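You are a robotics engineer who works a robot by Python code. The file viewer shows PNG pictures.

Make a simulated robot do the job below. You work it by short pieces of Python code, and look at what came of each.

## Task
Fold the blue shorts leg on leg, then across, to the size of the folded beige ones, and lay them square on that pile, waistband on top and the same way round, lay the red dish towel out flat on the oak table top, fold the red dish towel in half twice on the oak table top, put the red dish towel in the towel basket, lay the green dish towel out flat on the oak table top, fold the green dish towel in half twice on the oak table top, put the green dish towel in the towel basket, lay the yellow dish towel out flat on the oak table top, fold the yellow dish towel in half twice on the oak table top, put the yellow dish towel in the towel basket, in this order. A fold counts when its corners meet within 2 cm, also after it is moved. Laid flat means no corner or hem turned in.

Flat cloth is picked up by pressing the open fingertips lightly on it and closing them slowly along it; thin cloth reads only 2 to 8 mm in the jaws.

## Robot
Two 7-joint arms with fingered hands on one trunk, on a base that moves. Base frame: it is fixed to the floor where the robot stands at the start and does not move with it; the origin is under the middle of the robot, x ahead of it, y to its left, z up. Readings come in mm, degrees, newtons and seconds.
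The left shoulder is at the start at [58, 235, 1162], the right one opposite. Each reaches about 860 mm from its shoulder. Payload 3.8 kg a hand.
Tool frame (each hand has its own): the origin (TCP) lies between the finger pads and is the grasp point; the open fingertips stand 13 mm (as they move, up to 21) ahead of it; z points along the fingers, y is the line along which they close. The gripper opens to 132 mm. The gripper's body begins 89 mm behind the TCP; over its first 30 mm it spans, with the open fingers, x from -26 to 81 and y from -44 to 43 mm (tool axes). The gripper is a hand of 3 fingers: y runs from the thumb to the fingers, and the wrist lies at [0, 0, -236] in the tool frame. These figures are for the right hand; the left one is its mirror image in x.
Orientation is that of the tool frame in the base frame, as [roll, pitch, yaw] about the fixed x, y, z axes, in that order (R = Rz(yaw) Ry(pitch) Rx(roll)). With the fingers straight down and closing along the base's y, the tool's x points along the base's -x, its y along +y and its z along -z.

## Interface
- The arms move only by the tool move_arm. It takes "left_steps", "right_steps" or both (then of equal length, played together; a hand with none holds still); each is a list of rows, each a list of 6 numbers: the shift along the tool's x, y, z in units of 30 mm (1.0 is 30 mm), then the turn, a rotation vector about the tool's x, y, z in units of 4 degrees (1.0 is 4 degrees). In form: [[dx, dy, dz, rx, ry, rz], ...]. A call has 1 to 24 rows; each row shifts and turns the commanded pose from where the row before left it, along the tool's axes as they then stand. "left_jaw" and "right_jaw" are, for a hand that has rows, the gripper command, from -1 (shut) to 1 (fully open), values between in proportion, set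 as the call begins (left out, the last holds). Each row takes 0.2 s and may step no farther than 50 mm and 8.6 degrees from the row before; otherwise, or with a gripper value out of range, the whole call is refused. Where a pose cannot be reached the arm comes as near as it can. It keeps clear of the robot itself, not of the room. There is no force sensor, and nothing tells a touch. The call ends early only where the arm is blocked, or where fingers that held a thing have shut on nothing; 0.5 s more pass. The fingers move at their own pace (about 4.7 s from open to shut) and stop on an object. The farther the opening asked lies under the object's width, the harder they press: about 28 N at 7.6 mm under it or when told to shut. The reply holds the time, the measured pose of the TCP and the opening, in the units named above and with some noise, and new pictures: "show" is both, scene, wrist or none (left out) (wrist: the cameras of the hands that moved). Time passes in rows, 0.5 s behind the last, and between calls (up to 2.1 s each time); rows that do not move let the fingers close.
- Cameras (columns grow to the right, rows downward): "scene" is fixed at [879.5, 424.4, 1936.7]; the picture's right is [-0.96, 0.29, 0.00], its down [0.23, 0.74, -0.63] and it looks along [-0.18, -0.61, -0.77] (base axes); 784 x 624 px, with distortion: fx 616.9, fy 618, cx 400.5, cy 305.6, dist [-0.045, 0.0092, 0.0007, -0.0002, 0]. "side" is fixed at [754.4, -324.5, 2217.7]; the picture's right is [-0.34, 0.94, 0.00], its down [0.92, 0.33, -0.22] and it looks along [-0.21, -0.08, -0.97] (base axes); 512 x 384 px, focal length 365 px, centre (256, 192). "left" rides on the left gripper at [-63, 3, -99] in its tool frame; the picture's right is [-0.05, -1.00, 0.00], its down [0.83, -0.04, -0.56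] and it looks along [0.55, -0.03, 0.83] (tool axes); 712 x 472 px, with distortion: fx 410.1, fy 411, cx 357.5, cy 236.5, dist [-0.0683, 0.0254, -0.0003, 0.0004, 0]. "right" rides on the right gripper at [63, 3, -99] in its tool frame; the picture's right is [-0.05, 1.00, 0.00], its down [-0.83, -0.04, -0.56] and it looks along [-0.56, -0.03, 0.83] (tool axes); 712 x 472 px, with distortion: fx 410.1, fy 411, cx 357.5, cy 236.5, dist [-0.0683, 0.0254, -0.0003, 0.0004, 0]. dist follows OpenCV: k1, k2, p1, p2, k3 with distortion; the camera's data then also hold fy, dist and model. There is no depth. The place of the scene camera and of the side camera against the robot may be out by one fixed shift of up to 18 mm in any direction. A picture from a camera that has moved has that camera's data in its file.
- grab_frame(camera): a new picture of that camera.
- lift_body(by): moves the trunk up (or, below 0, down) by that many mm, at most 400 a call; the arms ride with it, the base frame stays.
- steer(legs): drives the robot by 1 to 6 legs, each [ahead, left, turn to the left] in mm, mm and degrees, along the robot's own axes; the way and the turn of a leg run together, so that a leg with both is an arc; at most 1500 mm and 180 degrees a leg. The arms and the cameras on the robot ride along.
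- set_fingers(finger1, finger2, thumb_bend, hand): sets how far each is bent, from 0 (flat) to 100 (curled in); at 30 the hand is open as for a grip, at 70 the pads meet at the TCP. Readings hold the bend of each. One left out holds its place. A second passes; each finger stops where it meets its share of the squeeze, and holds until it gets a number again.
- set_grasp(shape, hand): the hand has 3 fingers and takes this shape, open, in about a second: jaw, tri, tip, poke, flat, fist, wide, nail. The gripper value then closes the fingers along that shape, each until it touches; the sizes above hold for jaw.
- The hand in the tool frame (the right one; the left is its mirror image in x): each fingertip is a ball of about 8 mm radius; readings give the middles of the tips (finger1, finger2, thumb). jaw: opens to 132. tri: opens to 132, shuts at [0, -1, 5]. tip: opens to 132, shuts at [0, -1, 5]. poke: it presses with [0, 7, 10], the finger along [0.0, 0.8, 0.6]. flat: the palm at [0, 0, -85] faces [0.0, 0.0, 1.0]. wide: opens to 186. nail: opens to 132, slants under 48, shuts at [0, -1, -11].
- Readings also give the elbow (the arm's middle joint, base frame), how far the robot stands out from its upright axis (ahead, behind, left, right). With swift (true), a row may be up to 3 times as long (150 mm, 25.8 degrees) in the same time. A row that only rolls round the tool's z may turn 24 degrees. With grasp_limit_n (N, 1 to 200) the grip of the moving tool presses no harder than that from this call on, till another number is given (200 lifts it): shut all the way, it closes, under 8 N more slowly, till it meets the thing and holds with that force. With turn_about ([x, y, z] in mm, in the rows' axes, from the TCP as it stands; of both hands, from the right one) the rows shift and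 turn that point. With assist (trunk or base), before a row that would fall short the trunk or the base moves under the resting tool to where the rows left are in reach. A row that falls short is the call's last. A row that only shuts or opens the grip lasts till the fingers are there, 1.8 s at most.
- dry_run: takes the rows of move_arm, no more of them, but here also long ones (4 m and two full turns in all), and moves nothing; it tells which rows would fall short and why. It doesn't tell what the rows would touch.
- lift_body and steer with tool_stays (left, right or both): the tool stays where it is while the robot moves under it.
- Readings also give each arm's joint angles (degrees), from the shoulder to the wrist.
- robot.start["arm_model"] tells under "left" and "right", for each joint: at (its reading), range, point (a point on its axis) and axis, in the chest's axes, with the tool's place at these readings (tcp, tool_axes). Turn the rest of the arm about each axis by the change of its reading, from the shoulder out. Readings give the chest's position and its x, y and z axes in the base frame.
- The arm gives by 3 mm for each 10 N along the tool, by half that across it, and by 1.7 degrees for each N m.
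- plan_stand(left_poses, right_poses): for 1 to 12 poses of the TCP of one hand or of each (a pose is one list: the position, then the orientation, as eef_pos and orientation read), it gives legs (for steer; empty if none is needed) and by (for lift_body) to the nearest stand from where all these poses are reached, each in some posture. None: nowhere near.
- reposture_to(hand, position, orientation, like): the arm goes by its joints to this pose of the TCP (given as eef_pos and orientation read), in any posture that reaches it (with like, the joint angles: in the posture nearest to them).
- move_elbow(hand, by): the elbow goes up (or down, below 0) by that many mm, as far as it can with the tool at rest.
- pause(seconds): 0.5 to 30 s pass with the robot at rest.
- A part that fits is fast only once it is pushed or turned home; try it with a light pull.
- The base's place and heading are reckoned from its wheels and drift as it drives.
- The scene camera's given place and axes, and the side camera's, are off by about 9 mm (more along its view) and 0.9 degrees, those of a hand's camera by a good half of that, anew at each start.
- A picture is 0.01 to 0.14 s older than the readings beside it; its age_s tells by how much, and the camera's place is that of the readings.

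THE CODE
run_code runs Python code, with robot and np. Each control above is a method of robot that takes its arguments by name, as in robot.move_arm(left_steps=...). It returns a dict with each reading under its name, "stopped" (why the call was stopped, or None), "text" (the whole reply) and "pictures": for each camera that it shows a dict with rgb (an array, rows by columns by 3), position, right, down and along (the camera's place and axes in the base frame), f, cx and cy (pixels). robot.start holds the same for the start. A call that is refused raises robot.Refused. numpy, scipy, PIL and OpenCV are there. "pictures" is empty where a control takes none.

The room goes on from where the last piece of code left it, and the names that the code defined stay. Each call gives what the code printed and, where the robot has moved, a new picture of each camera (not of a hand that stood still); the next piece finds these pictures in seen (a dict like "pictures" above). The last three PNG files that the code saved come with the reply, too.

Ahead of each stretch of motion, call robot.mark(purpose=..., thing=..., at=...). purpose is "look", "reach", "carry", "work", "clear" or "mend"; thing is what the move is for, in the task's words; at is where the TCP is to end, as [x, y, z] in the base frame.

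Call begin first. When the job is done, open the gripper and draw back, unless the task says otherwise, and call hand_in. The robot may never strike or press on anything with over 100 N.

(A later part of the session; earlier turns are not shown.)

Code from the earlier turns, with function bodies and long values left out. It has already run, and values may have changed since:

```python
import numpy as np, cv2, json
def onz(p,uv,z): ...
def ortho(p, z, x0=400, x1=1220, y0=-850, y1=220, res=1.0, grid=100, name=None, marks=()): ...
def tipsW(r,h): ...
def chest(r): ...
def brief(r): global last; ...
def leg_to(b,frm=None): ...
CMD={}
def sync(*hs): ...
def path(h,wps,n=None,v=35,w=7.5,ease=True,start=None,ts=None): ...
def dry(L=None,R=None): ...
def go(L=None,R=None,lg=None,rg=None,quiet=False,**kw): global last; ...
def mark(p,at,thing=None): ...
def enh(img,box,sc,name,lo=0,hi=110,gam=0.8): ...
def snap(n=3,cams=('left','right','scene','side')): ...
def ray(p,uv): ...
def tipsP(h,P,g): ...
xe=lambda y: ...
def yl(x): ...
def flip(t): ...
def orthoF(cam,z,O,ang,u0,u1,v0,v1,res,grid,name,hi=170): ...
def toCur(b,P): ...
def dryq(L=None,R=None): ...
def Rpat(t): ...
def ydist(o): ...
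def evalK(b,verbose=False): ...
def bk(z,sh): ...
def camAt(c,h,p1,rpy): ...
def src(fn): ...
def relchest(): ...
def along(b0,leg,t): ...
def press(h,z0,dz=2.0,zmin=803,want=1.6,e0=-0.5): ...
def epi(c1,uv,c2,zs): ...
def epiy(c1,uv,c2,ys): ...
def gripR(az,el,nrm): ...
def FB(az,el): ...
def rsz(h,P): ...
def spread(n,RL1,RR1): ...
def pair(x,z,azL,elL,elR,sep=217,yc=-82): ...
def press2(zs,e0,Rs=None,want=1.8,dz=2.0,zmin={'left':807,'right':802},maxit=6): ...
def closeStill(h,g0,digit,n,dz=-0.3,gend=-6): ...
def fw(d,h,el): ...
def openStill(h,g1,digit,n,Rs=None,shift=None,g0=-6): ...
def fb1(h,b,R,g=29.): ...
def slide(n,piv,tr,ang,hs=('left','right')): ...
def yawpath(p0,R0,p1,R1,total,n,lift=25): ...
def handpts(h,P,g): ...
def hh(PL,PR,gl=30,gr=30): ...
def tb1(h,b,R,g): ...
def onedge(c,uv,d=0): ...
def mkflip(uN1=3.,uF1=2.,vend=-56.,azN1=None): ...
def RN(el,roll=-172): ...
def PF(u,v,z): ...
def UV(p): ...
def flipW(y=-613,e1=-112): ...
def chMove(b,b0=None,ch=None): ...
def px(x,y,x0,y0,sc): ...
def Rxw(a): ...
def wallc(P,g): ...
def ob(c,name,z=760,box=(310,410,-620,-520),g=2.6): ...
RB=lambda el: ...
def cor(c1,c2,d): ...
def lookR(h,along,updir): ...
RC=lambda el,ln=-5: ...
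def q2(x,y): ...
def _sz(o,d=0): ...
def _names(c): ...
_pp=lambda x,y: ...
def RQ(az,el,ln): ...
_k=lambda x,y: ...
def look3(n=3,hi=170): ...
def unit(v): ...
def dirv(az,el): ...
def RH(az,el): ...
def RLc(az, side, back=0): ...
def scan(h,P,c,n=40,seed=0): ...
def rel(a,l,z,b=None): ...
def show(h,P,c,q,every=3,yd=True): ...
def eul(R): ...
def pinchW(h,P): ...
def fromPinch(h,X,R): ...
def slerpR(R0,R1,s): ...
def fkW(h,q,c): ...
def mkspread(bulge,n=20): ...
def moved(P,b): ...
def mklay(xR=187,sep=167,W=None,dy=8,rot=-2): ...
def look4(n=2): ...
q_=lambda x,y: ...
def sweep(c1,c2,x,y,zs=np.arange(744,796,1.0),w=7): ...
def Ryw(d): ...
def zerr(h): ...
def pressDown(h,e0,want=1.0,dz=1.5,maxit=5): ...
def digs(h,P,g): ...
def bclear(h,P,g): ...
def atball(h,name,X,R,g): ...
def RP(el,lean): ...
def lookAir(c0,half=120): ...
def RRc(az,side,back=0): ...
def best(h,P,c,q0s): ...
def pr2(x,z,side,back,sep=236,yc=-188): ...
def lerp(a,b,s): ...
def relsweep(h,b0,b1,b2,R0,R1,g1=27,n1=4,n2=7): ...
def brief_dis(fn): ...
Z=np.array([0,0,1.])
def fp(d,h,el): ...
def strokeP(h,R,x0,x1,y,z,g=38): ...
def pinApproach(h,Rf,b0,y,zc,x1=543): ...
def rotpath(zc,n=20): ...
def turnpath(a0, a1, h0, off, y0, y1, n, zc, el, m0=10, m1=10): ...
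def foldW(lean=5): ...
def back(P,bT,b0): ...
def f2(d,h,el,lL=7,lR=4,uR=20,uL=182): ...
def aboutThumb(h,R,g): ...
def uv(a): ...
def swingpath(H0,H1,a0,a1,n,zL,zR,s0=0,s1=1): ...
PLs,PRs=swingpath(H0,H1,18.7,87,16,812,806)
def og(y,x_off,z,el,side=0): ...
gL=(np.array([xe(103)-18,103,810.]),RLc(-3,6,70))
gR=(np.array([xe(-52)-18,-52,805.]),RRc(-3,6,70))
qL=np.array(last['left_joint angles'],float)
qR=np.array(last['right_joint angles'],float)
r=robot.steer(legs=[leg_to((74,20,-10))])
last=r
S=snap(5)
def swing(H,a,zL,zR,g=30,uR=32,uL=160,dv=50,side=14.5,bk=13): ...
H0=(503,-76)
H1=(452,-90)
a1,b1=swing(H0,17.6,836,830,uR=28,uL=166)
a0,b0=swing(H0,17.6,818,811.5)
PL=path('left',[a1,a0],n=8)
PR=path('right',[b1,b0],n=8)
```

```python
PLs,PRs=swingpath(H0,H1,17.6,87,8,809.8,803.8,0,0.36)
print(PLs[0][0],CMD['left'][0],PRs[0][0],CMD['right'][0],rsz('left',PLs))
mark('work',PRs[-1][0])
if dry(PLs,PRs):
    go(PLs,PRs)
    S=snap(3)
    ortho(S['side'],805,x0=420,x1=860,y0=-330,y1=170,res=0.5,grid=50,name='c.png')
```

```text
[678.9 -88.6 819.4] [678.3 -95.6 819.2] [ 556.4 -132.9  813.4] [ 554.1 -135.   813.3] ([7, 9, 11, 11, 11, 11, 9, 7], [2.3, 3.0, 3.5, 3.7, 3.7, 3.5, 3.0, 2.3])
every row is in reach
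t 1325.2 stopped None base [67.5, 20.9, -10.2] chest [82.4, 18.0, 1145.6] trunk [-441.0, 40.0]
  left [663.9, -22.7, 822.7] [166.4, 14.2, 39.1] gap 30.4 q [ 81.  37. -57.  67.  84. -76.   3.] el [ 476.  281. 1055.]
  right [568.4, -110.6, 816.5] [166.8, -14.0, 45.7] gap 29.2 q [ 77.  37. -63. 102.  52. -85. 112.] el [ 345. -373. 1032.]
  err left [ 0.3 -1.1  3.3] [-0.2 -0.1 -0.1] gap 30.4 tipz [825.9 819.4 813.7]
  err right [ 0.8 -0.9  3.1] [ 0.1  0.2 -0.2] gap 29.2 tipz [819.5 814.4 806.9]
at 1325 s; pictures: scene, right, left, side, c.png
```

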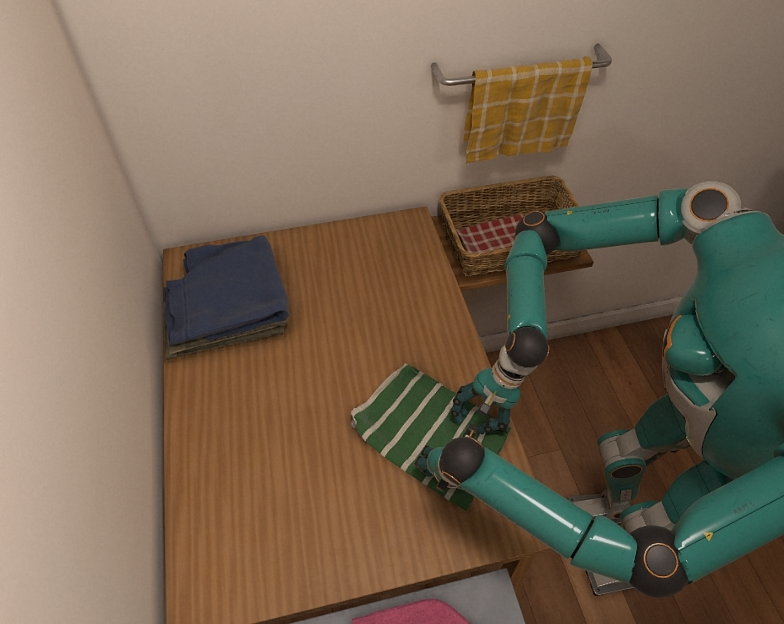

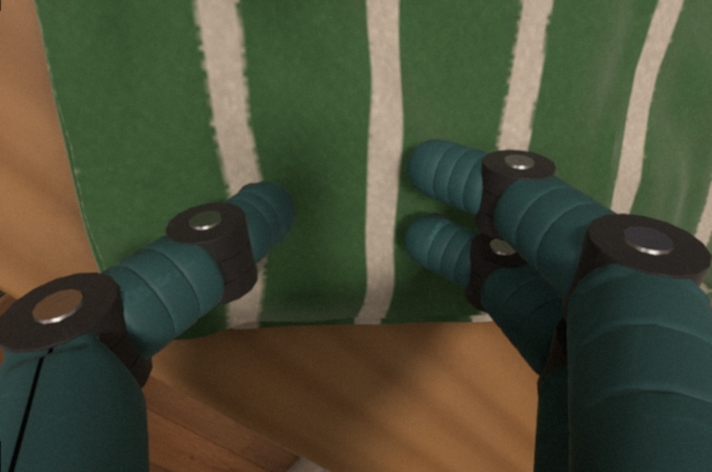

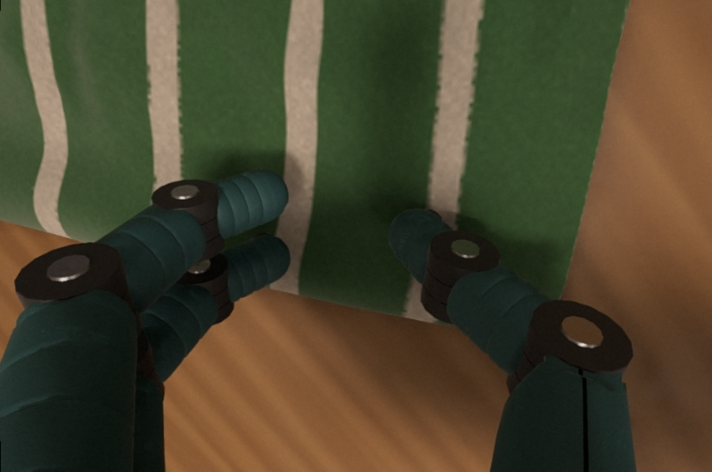

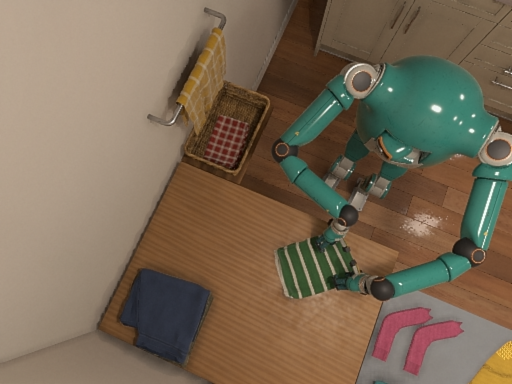

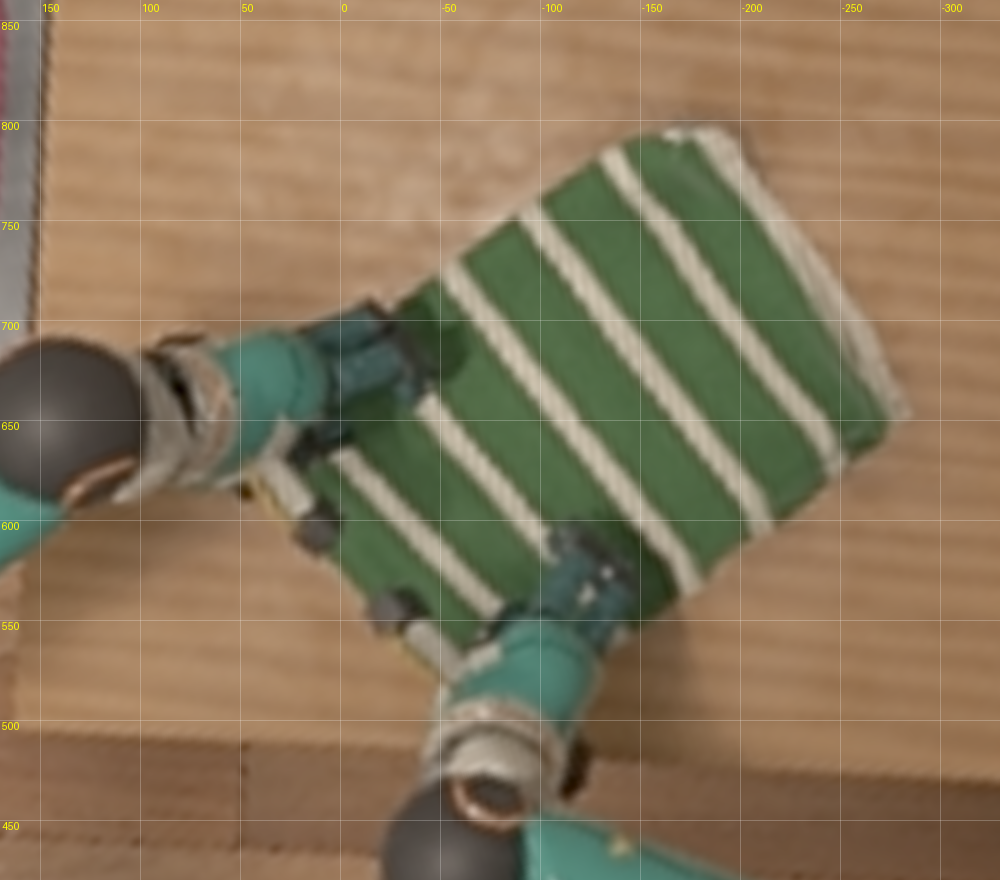

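```python
PLs,PRs=swingpath(H0,H1,17.6,87,15,810.5,804.5,0.36,1)
print(rsz('left',PLs),tipsP('left',PLs[-1],30)[2],tipsP('right',PRs[-1],30)[2],xe(80),xe(-60))
if dry(PLs,PRs):
    go(PLs,PRs)
    S=snap(4)
    ortho(S['left'],805,x0=420,x1=620,y0=-20,y1=180,res=0.22,grid=20,name='a.png')
    ortho(S['right'],800,x0=420,x1=620,y0=-160,y1=40,res=0.22,grid=20,name='b.png')
    ortho(S['side'],805,x0=420,x1=820,y0=-200,y1=200,res=0.42,grid=50,name='c.png')
```

```text
([6, 8, 9, 10, 11, 12, 12, 13, 13, 13, 13, 12, 11, 10, 9], [2.0, 2.4, 2.8, 3.0, 3.3, 3.4, 3.5, 3.6, 3.5, 3.4, 3.3, 3.0, 2.8, 2.4, 2.0]) [509.8  67.2 810.6] [503.1 -60.7 804.6] 488.66 481.38
every row is in reach
t 1328.7 stopped None base [67.5, 21.0, -10.2] chest [83.0, 18.0, 1145.4] trunk [-441.0, 40.0]
  left [533.0, 67.1, 822.7] [166.5, 14.3, 83.9] gap 31.2 q [ 64.  59. -55. 122.  60. -76.  79.] el [ 418.  421. 1041.]
  right [526.8, -63.1, 817.1] [166.7, -14.0, 90.3] gap 28.5 q [ 78.  41. -66. 106.  63. -74.  72.] el [ 342. -387. 1044.]
  err left [ 1.  -0.1  2.6] [-0.2 -0.1  0.3] gap 31.2 tipz [825.9 819.4 812.8]
  err right [ 1.6 -0.2  3. ] [-0.1  0.1 -0. ] gap 28.5 tipz [820.2 815.  806.8]
at 1329 s; pictures: scene, right, left, side, a.png, b.png, c.png
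```

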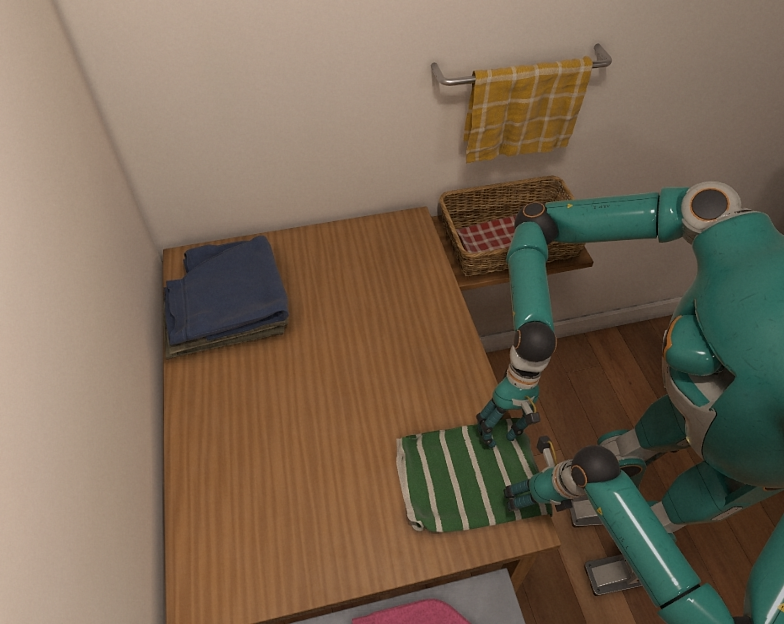

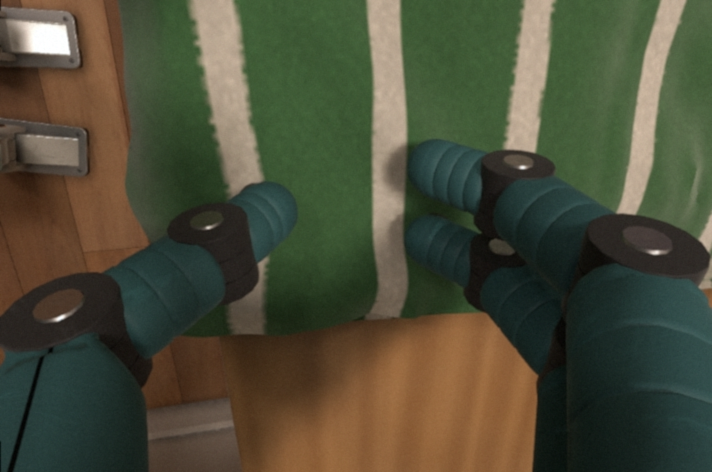

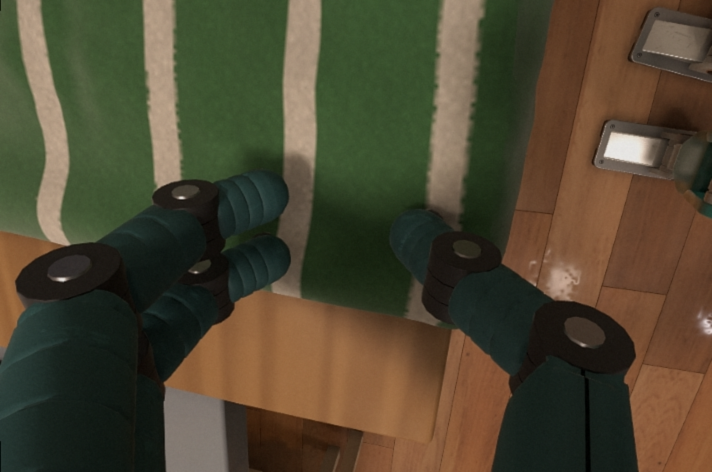

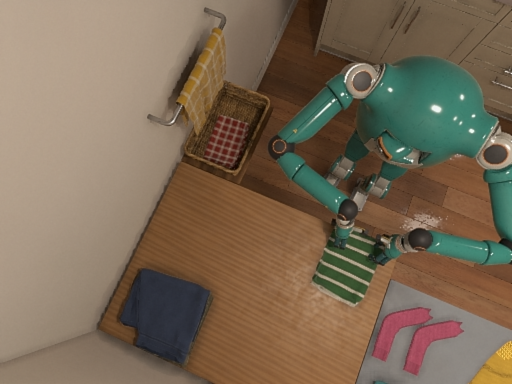

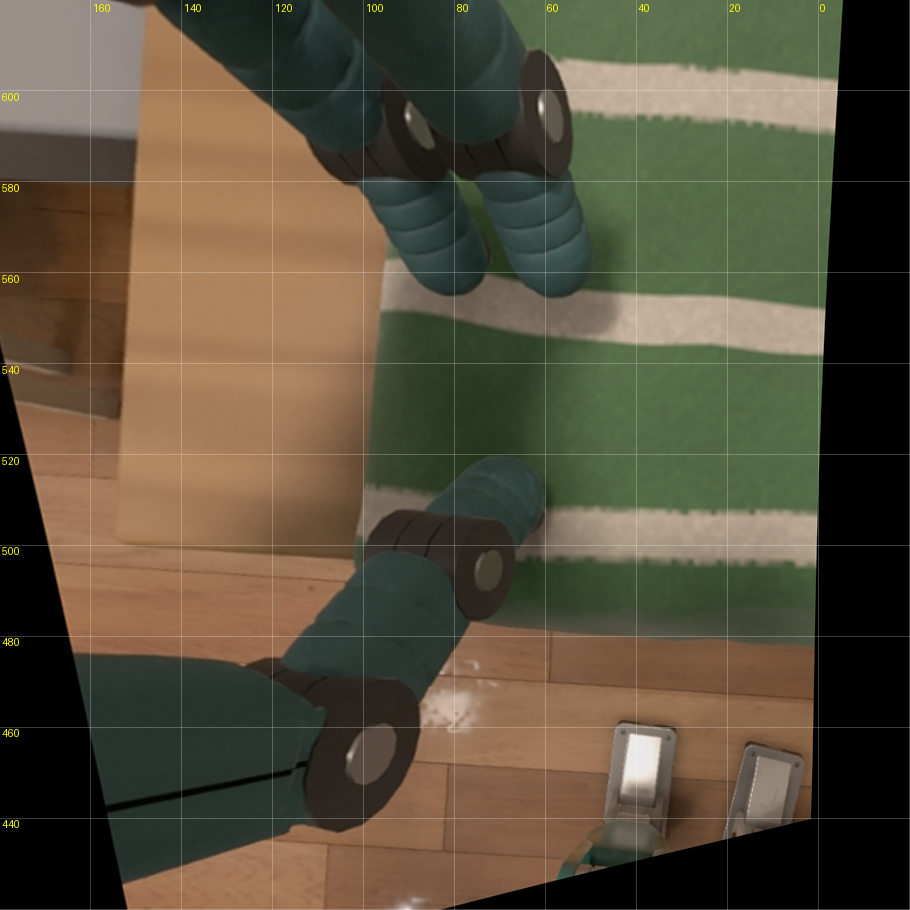

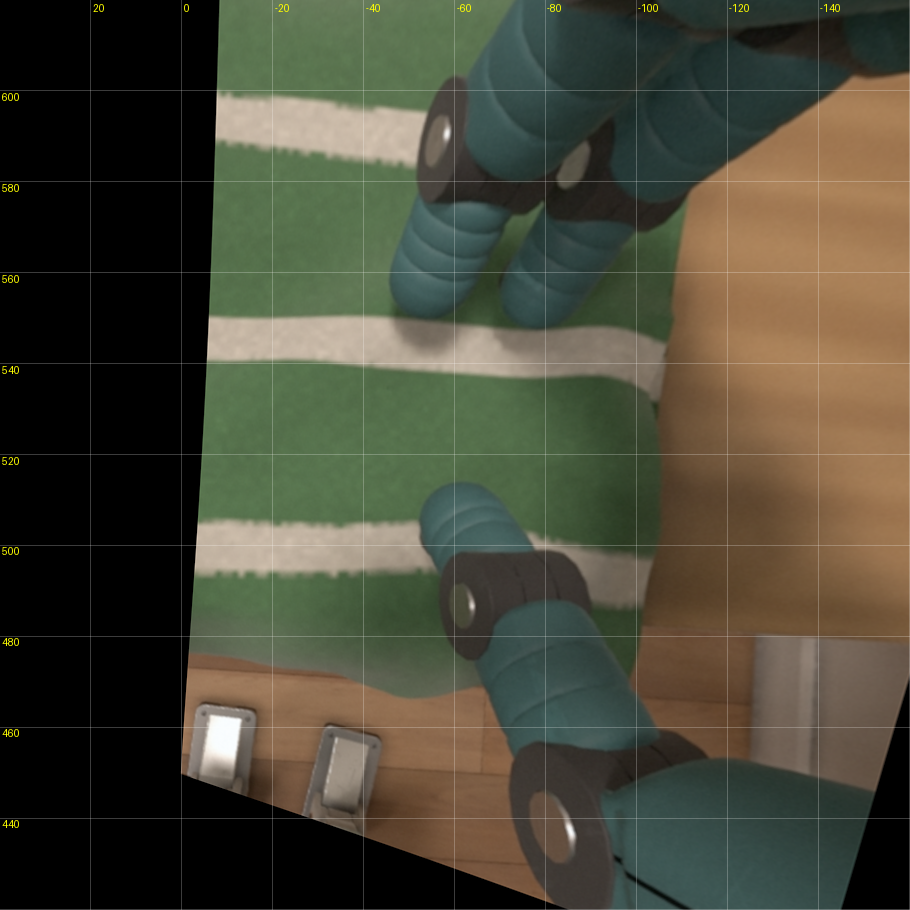

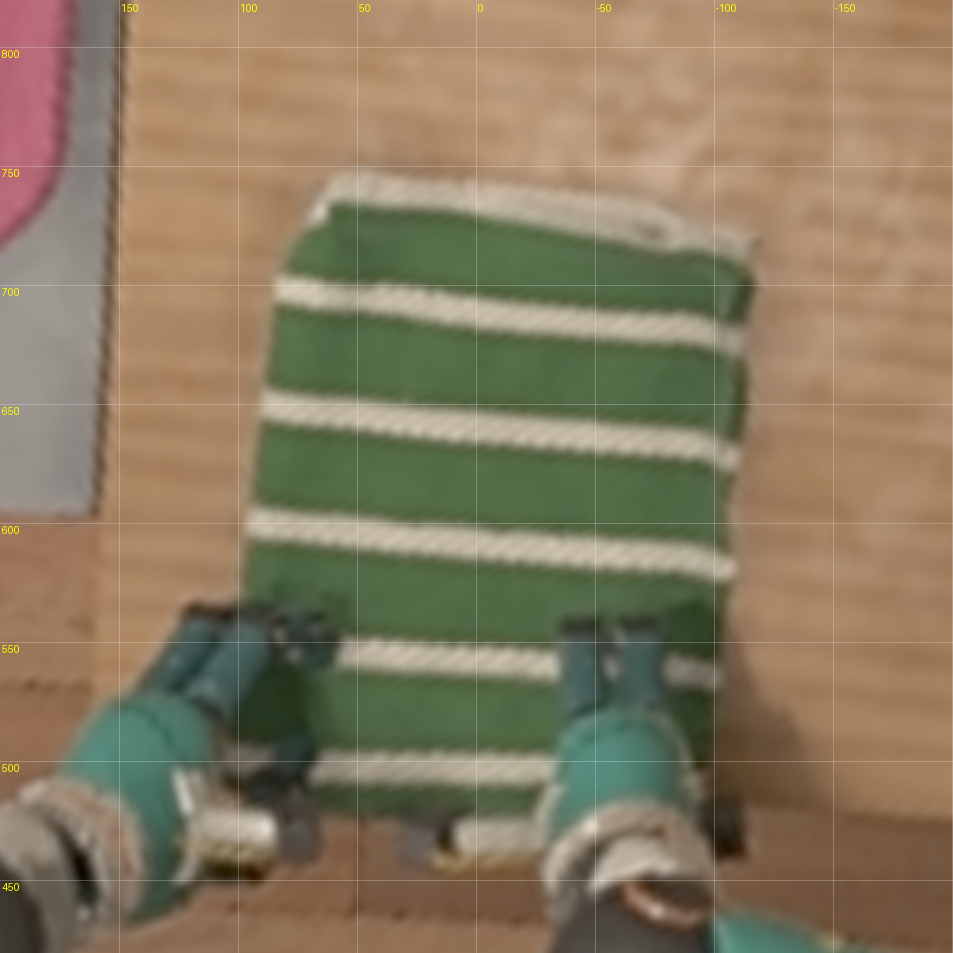

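```python
S=snap(8,('scene','side'))
enh(S['scene']['rgb'],(390,490,460,545),14,'a.png',hi=200)
enh(S['scene']['rgb'],(385,410,575,560),5,'b.png',hi=200)
```

```text
at 1329 s; pictures: a.png, b.png
```

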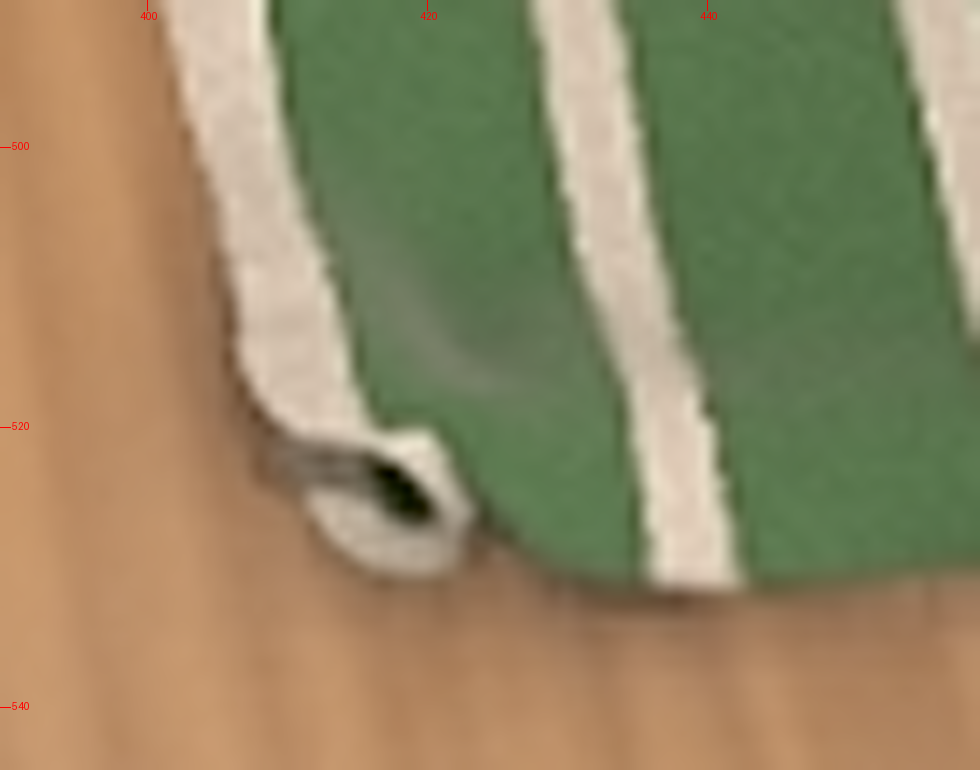

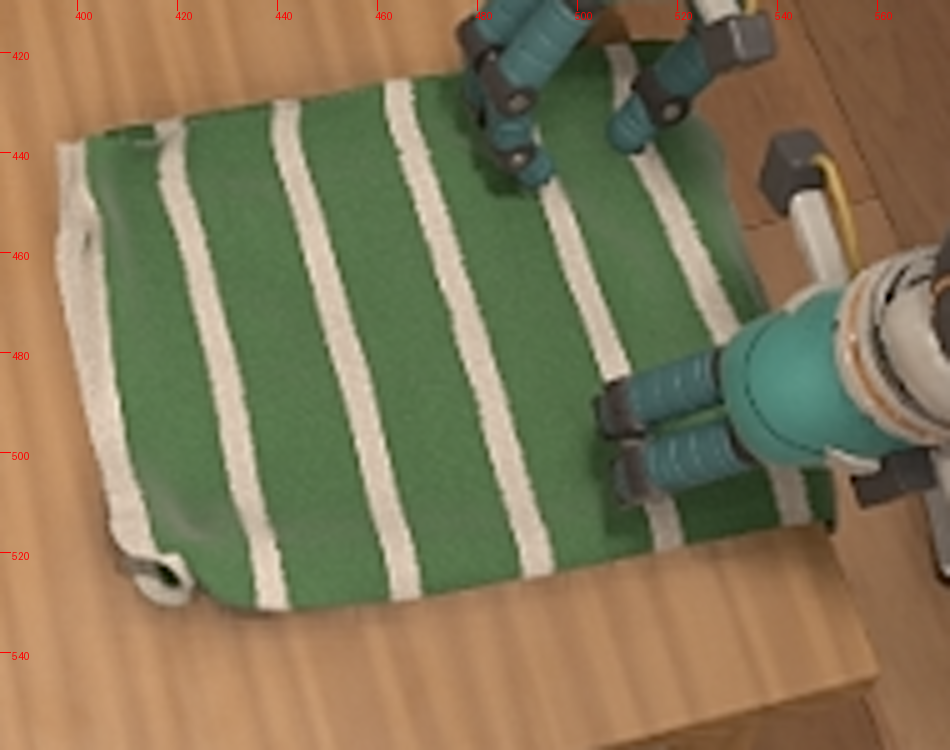

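```python
fx=np.array([np.cos(np.radians(-3)),np.sin(np.radians(-3)),0]); fy=np.array([-fx[1],fx[0],0])
PL=path('left',[(CMD['left'][0]+fx*14+Z*0.5,CMD['left'][1])],n=3); PR=path('right',[(CMD['right'][0]+fx*8+Z*0.5,CMD['right'][1])],n=3)
eL=lambda y: xe(y)+7.5
eR=lambda y: xe(y)+3
RLh=RLc(-3,8,73); RRh=RRc(-3,8,73)
yL,yR=82,-79
aL=tb1('left',[eL(yL)-48,yL+2,782],RLh,42); aR=tb1('right',[eR(yR)-48,yR+2,777],RRh,42)
PL+=path('left',[(PL[-1][0]+Z*25-fx*5+fy*6,PL[-1][1]),(np.array([462,yL+6,852.]),RLc(-3,11,40)),(np.array([436,yL+4,826.]),RLc(-3,9,62)),aL],n=15,start=PL[-1])
PR+=path('right',[(PR[-1][0]+Z*25-fx*5-fy*6,PR[-1][1]),(np.array([450,yR-2,847.]),RRc(-3,11,40)),(np.array([424,yR,821.]),RRc(-3,9,62)),aR],n=15,start=PR[-1])
print(rsz('left',PL)); print(hh(PL,PR,42,42))
print([tipsP('left',p,42)[2].round(0).tolist() for p in PL])
print(tipsP('left',aL,42),eL(yL))
c=chest(last); qL=np.array(last['left_joint angles'],float); qR=np.array(last['right_joint angles'],float)
show('left',PL,c,qL); show('right',PR,c,qR); print(dry(PL,PR))
```

```text
([5, 5, 5, 14, 14, 12, 16, 17, 17, 13, 9, 9, 9, 9, 7, 7, 11, 6], [0.0, 0.0, 0.0, 0.0, 1.5, 4.7, 4.7, 4.7, 4.7, 4.7, 4.7, 4.7, 4.7, 4.7, 4.7, 4.7, 4.7, 2.4])
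[13, 13, 14, 19, 27, 31, 35, 38, 39, 39, 37, 35, 33, 30, 27, 24, 22, 20]
[[509.0, 67.0, 809.0], [513.0, 67.0, 810.0], [518.0, 67.0, 810.0], [516.0, 70.0, 823.0], [512.0, 74.0, 835.0], [502.0, 78.0, 835.0], [488.0, 81.0, 834.0], [472.0, 85.0, 833.0], [457.0, 87.0, 832.0], [445.0, 88.0, 830.0], [439.0, 88.0, 828.0], [433.0, 88.0, 823.0], [428.0, 87.0, 815.0], [426.0, 87.0, 807.0], [426.0, 86.0, 799.0], [431.0, 85.0, 792.0], [441.0, 84.0, 785.0], [448.0, 84.0, 782.0]]
[[463.2  71.3 837.9]
 [467.6  94.9 837. ]
 [447.9  84.  781.6]] 496.264
l 2 0.0 [ 65.  58. -55. 119.  61. -75.  77.] el [ 420.  417. 1041.] tcp [546.  66. 821.] 745 (800, 1144, 865)
l 5 0.0 [ 64.  62. -54. 129.  56. -78.  83.] el [ 413.  434. 1054.] tcp [528.  78. 848.] 748 (804, 1160, 872)
l 8 6.9 [  34.   38.  -32.  144.   21. -103.   65.] el [311. 395. 894.] tcp [480.  87. 852.] 748 (805, 1115, 870)
l 11 34.7 [-10. -22. -21. 144. -20. -76.  -6.] el [ 18. 142. 864.] tcp [450.  88. 847.] 746 (796, 848, 848)
l 14 0.1 [-31. -21. -25. 142. -11. -40. -14.] el [-64. 153. 912.] tcp [436.  86. 827.] 747 (817, 854, 857)
l 17 0.2 [-30. -19. -22. 132.  -4. -18. -18.] el [-65. 167. 907.] tcp [453.  84. 811.] 750 (832, 869, 852)
r 2 0.1 [ 78.  41. -66. 105.  63. -73.  71.] el [ 342. -386. 1044.] tcp [533. -63. 815.] 256 (300, 337, 616)
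r 5 0.2 [ 79.  45. -66. 116.  57. -75.  78.] el [ 333. -406. 1055.] tcp [515. -73. 843.] 236 (277, 316, 608)
r 8 0.0 [ 74.  47. -72. 134.  33. -83.  91.] el [ 313. -420. 1035.] tcp [467. -80. 847.] 222 (272, 301, 607)
r 11 0.0 [ 68.  44. -82. 142.   5. -93.  96.] el [ 298. -411.  996.] tcp [438. -81. 842.] 231 (300, 309, 611)
r 14 0.0 [ 62.  40. -95. 138. -23. -97.  98.] el [ 276. -398.  955.] tcp [424. -79. 822.] 245 (334, 321, 617)
r 17 0.1 [  59.   37. -101.  128.  -40.  -96.  102.] el [ 268. -386.  937.] tcp [440. -78. 806.] 258 (353, 332, 623)
left hand would fall short: row 9, 10, 11, 12, 13, 14, 15, 16 (row 9: joint 4 at its end (1 is at the shoulder); short by 5.0 mm and 1.0 degrees; another posture of the arm reaches the last pose; with assist the robot looks for a place from which the rows are in reach)
False
at 1329 s; pictures: scene, side
```

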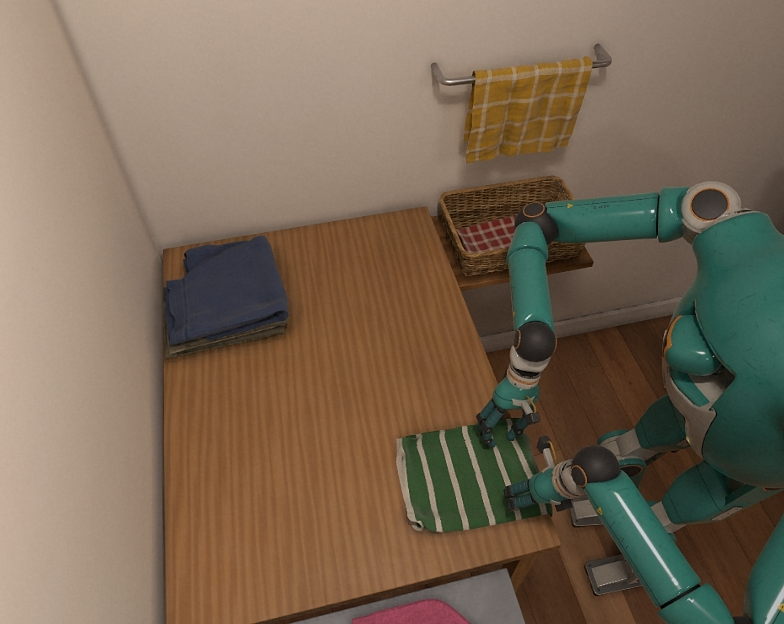

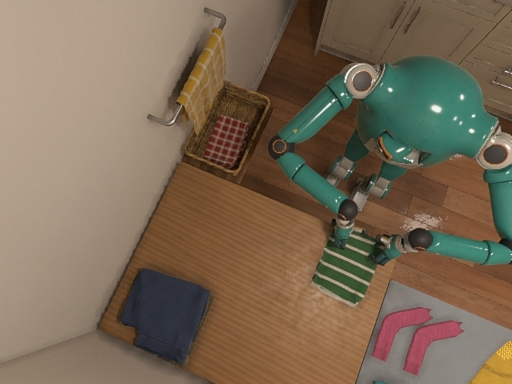

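```python
PL=path('left',[(CMD['left'][0]+fx*14+Z*0.5,CMD['left'][1])],n=3); PR=path('right',[(CMD['right'][0]+fx*8+Z*0.5,CMD['right'][1])],n=3)
PL+=path('left',[(PL[-1][0]+Z*35+fy*8,RLc(-6,13,22))],n=4,start=PL[-1]); PR+=path('right',[(PR[-1][0]+Z*35-fy*8,RRc(-6,13,22))],n=4,start=PR[-1])
go(PL,PR,lg=42,rg=42)
mark('reach',aR[0])
r=robot.steer(legs=[leg_to((-8,0,-5))]); last=r; sync(); brief(r)
PL=path('left',[(np.array([440,yL+5,836.]),RLc(-3,10,52)),aL],n=11); PR=path('right',[(np.array([430,yR+5,831.]),RRc(-3,10,52)),aR],n=11)
print(rsz('left',PL),rsz('right',PR)); print(hh(PL,PR,42,42))
print([tipsP('left',p,42)[2].round(0).tolist() for p in PL])
print([tipsP('right',p,42)[2].round(0).tolist() for p in PR])
c=chest(last); qL=np.array(last['left_joint angles'],float); qR=np.array(last['right_joint angles'],float)
show('left',PL,c,qL); show('right',PR,c,qR); print(dry(PL,PR))
```

```text
t 1331.2 stopped None base [67.5, 20.9, -10.2] chest [83.1, 18.1, 1146.0] trunk [-441.0, 40.0]
  left [547.1, 74.3, 855.8] [157.5, 12.3, 79.3] gap 42.5 q [ 66.  62. -55. 127.  55. -76.  79.] el [ 417.  432. 1061.]
  right [534.3, -71.9, 850.3] [157.5, -12.1, 89.2] gap 40.6 q [ 80.  44. -67. 114.  54. -76.  81.] el [ 340. -397. 1060.]
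  err left [ 0.7 -0.1  0.2] [-0.3  0.1  0.2] gap 42.5 tipz [865.  860.  841.3]
  err right [ 1.5 -0.5  0.7] [0.1 0.  0.3] gap 40.6 tipz [858.3 853.9 834.6]
t 1332.6 stopped None base [-6.5, 3.7, -4.9] chest [5.2, -1.5, 1146.2] trunk [-442.0, 40.0]
  left [462.7, 97.4, 855.7] [157.5, 12.3, 84.5] gap 42.5 q [ 66.  62. -55. 127.  55. -76.  79.] el [ 301.  441. 1061.]
  right [462.9, -49.1, 850.6] [157.4, -11.9, 94.1] gap 40.6 q [ 80.  43. -67. 114.  54. -76.  81.] el [ 301. -390. 1059.]
([4, 7, 6, 5, 5, 4, 5, 6, 7, 8, 4], [2.6, 5.1, 5.1, 5.1, 5.1, 5.1, 5.1, 5.1, 5.1, 5.1, 2.6]) ([6, 11, 9, 8, 7, 5, 5, 6, 7, 8, 4], [2.6, 5.1, 5.1, 5.1, 5.1, 5.1, 5.1, 5.1, 5.1, 5.1, 2.6])
[24, 26, 27, 27, 27, 27, 26, 24, 23, 21, 20]
[[434.0, 95.0, 838.0], [429.0, 93.0, 834.0], [425.0, 91.0, 829.0], [424.0, 90.0, 823.0], [423.0, 88.0, 818.0], [424.0, 87.0, 812.0], [427.0, 86.0, 806.0], [431.0, 85.0, 800.0], [437.0, 85.0, 793.0], [444.0, 84.0, 785.0], [448.0, 84.0, 782.0]]
[[433.0, -51.0, 833.0], [425.0, -56.0, 829.0], [420.0, -61.0, 824.0], [416.0, -66.0, 818.0], [414.0, -69.0, 813.0], [414.0, -72.0, 807.0], [417.0, -73.0, 801.0], [420.0, -75.0, 795.0], [425.0, -76.0, 788.0], [431.0, -77.0, 780.0], [435.0, -77.0, 777.0]]
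l 2 0.0 [ 61.  61. -59. 136.  32. -79.  87.] el [ 288.  442. 1036.] tcp [447.  92. 849.] 750 (808, 1162, 872)
l 5 0.0 [ 54.  57. -67. 139.   3. -83.  90.] el [268. 437. 995.] tcp [440.  87. 838.] 747 (810, 1156, 863)
l 8 0.0 [ 47.  52. -75. 133. -26. -82.  93.] el [243. 429. 956.] tcp [445.  85. 822.] 748 (822, 1146, 855)
l 10 0.1 [ 44.  50. -77. 127. -39. -81.  97.] el [232. 422. 940.] tcp [453.  84. 811.] 750 (832, 1139, 852)
r 2 0.2 [ 76.  45. -72. 126.  33. -81.  92.] el [ 285. -404. 1040.] tcp [442. -63. 844.] 238 (282, 315, 621)
r 5 0.2 [ 70.  43. -81. 131.   5. -88.  98.] el [ 268. -404. 1005.] tcp [430. -73. 833.] 238 (299, 315, 618)
r 8 0.1 [ 65.  40. -90. 126. -20. -90. 102.] el [ 251. -394.  971.] tcp [433. -77. 817.] 248 (327, 324, 620)
r 10 0.0 [ 63.  37. -94. 120. -31. -91. 105.] el [ 244. -385.  955.] tcp [440. -78. 806.] 257 (342, 332, 623)
every row is in reach
True
at 1333 s; pictures: scene, right, left, side
```

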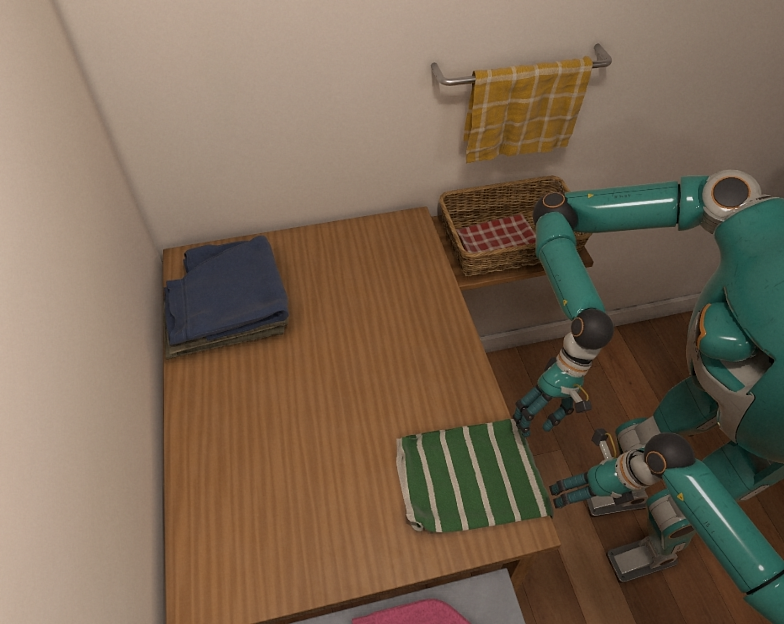

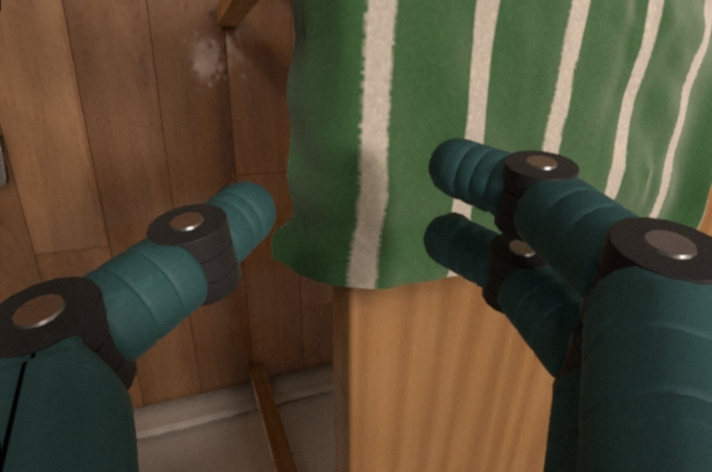

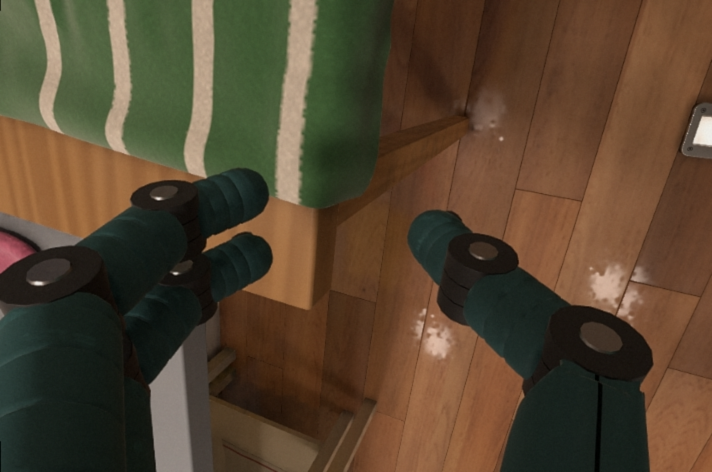

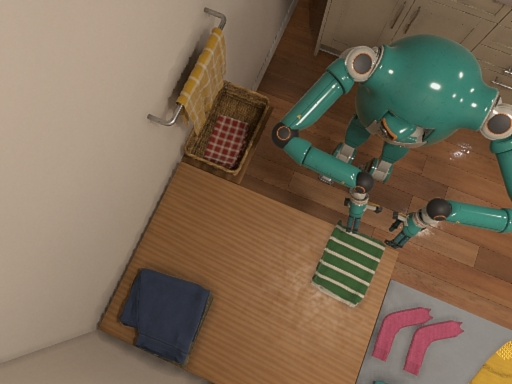

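```python
S1=snap(5)
go(PL,PR)
S2=snap(5)
enh(S2['left']['rgb'],(200,0,560,320),3,'a.png',hi=130)
enh(S2['right']['rgb'],(150,0,510,320),3,'b.png',hi=150)
ortho(S2['side'],800,x0=420,x1=620,y0=-150,y1=170,res=0.3,grid=20,name='c.png')
```

```text
t 1335.3 stopped None base [-6.8, 3.6, -4.8] chest [5.7, -1.4, 1146.0] trunk [-442.0, 40.0]
  left [452.4, 84.1, 811.5] [106.8, 2.3, 79.3] gap 42.5 q [ 44.  49. -77. 127. -39. -80.  96.] el [231. 422. 938.]
  right [439.7, -77.0, 805.9] [106.9, -2.3, 94.9] gap 40.6 q [ 63.  37. -94. 120. -32. -91. 104.] el [ 244. -386.  955.]
  err left [-0.1 -0.3  0.1] [ 0. -0. -0.] gap 42.5 tipz [838.3 837.3 781.7]
  err right [ 0.1  0.9 -0.5] [-0.   0.1  0.2] gap 40.6 tipz [832.6 831.5 776. ]
at 1335 s; pictures: scene, right, left, side, a.png, b.png, c.png
```

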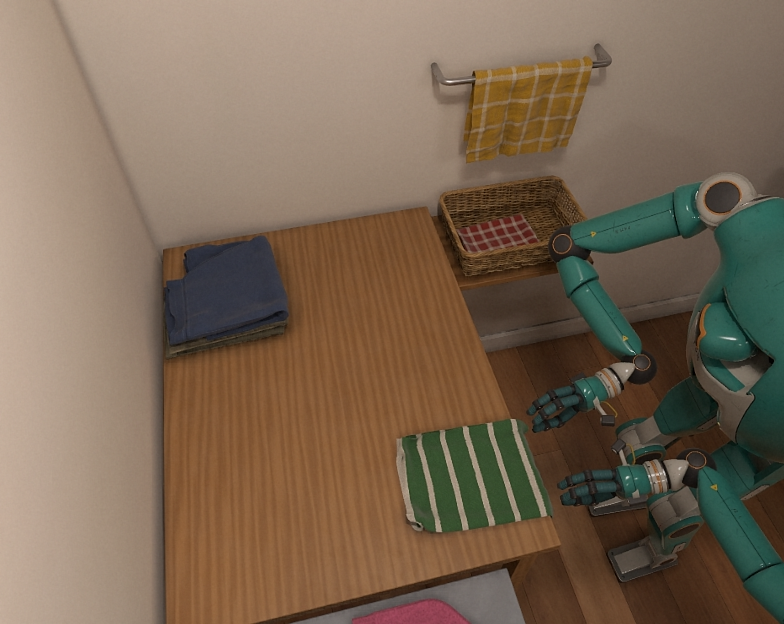

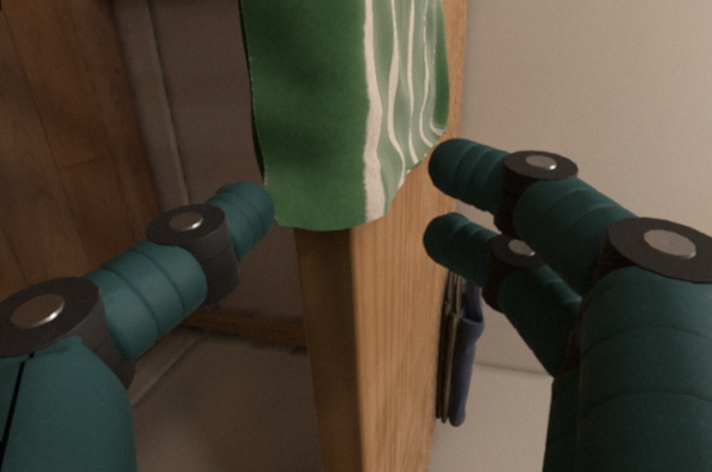

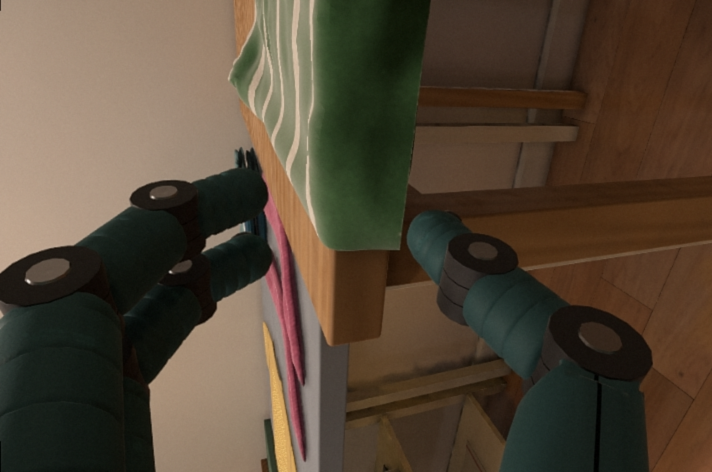

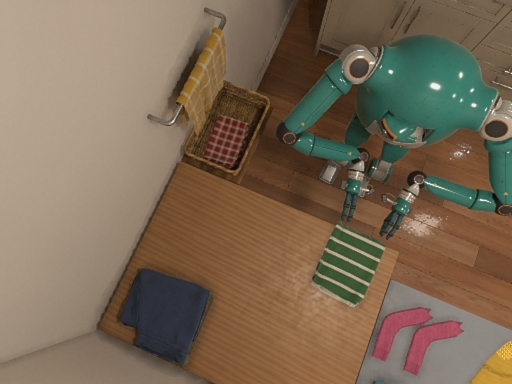

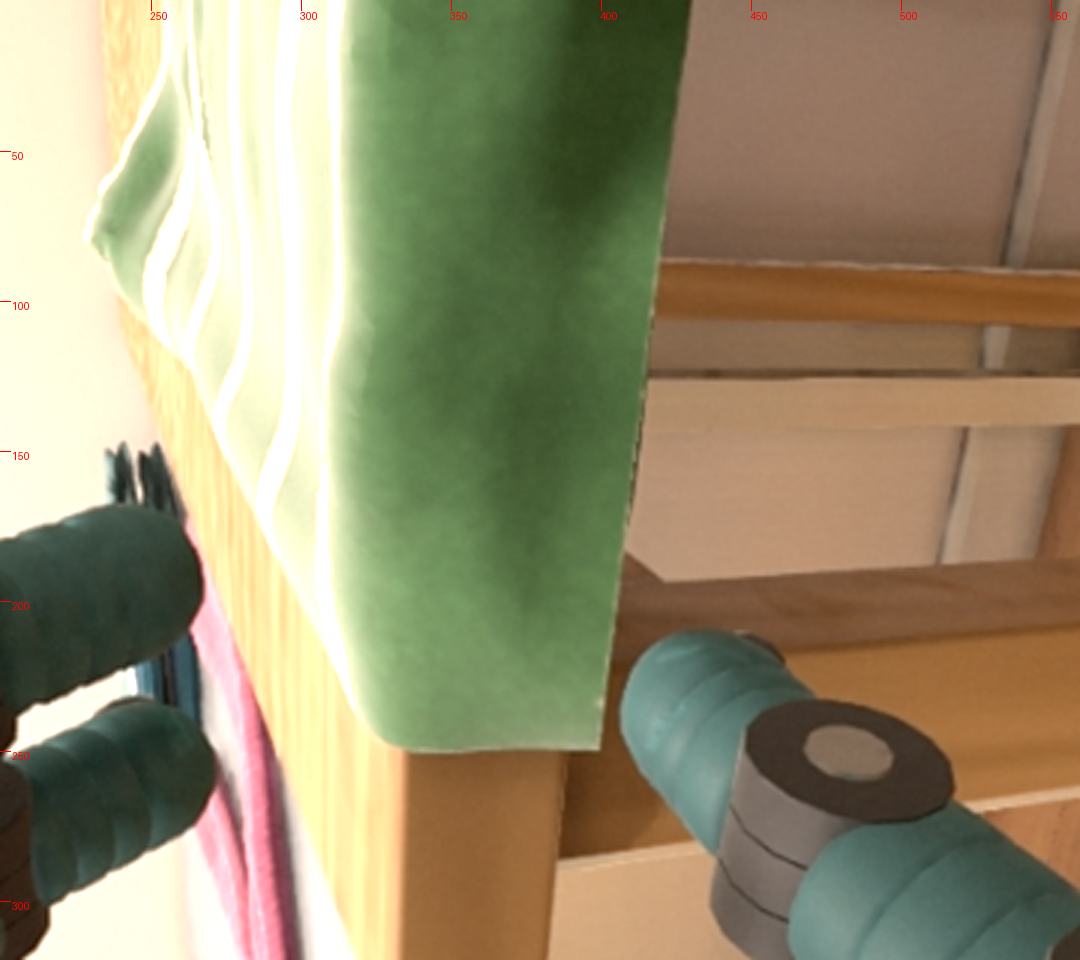

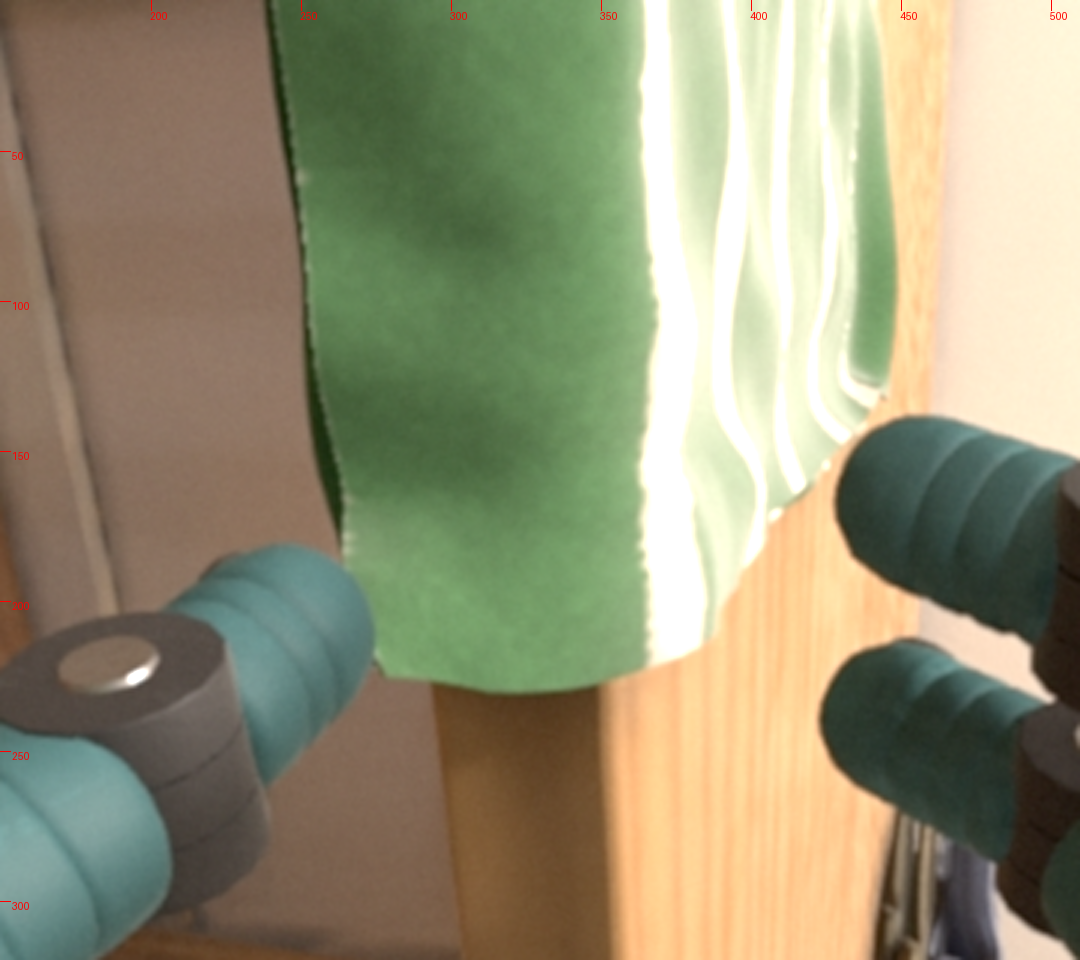

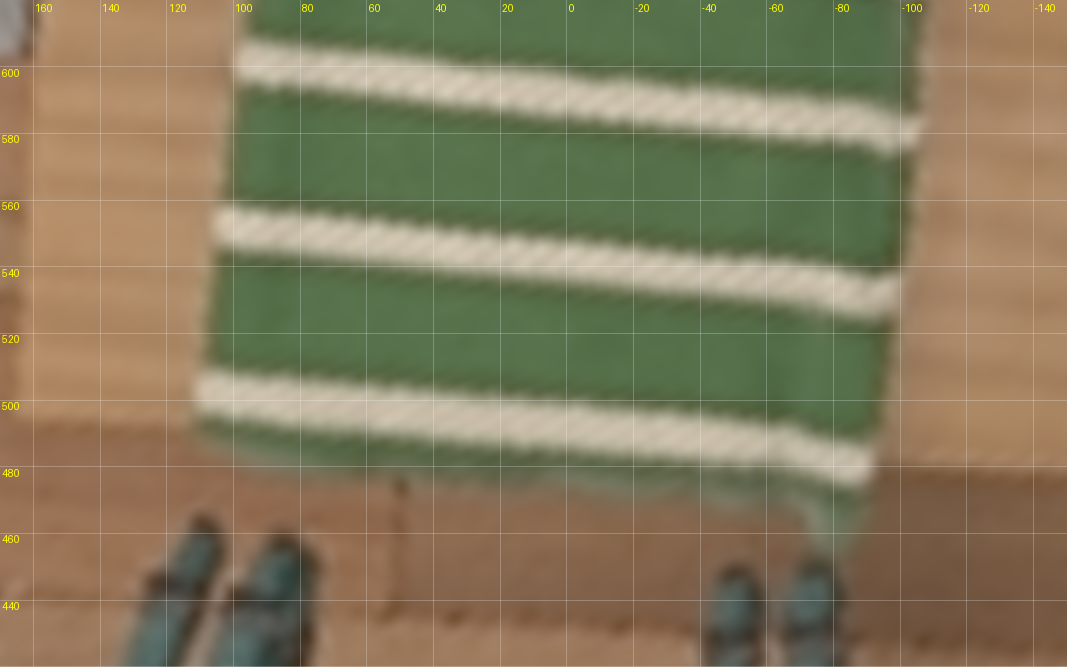

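```python
def onplane(cam,uv,p0,n):
    a=np.array(cam['position'],float); b=onz(cam,uv,a[2]-1.0) ; 
    d=ray(cam,uv) if False else None
    return a,b
import inspect
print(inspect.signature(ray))
def onX(cam,uv,off):
    # intersect with the vertical plane x = xe(y)+off
    a=np.array(cam['position'],float); d=np.array(ray(cam,uv)); d=d[-1] if d.ndim==2 else d
    t=(484.5+off+0.052*a[1]-a[0])/(d[0]-0.052*d[1]); return a+t*d
print(ray(S2['left'],(334,300)))
enh(S1['left']['rgb'],(230,60,430,330),4,'a.png',hi=130)
enh(S1['right']['rgb'],(230,150,430,420),4,'b.png',hi=150)
enh(S2['left']['rgb'],(290,200,430,360),6,'c.png',hi=130)
```

```text
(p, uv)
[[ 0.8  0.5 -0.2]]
at 1335 s; pictures: a.png, b.png, c.png
```

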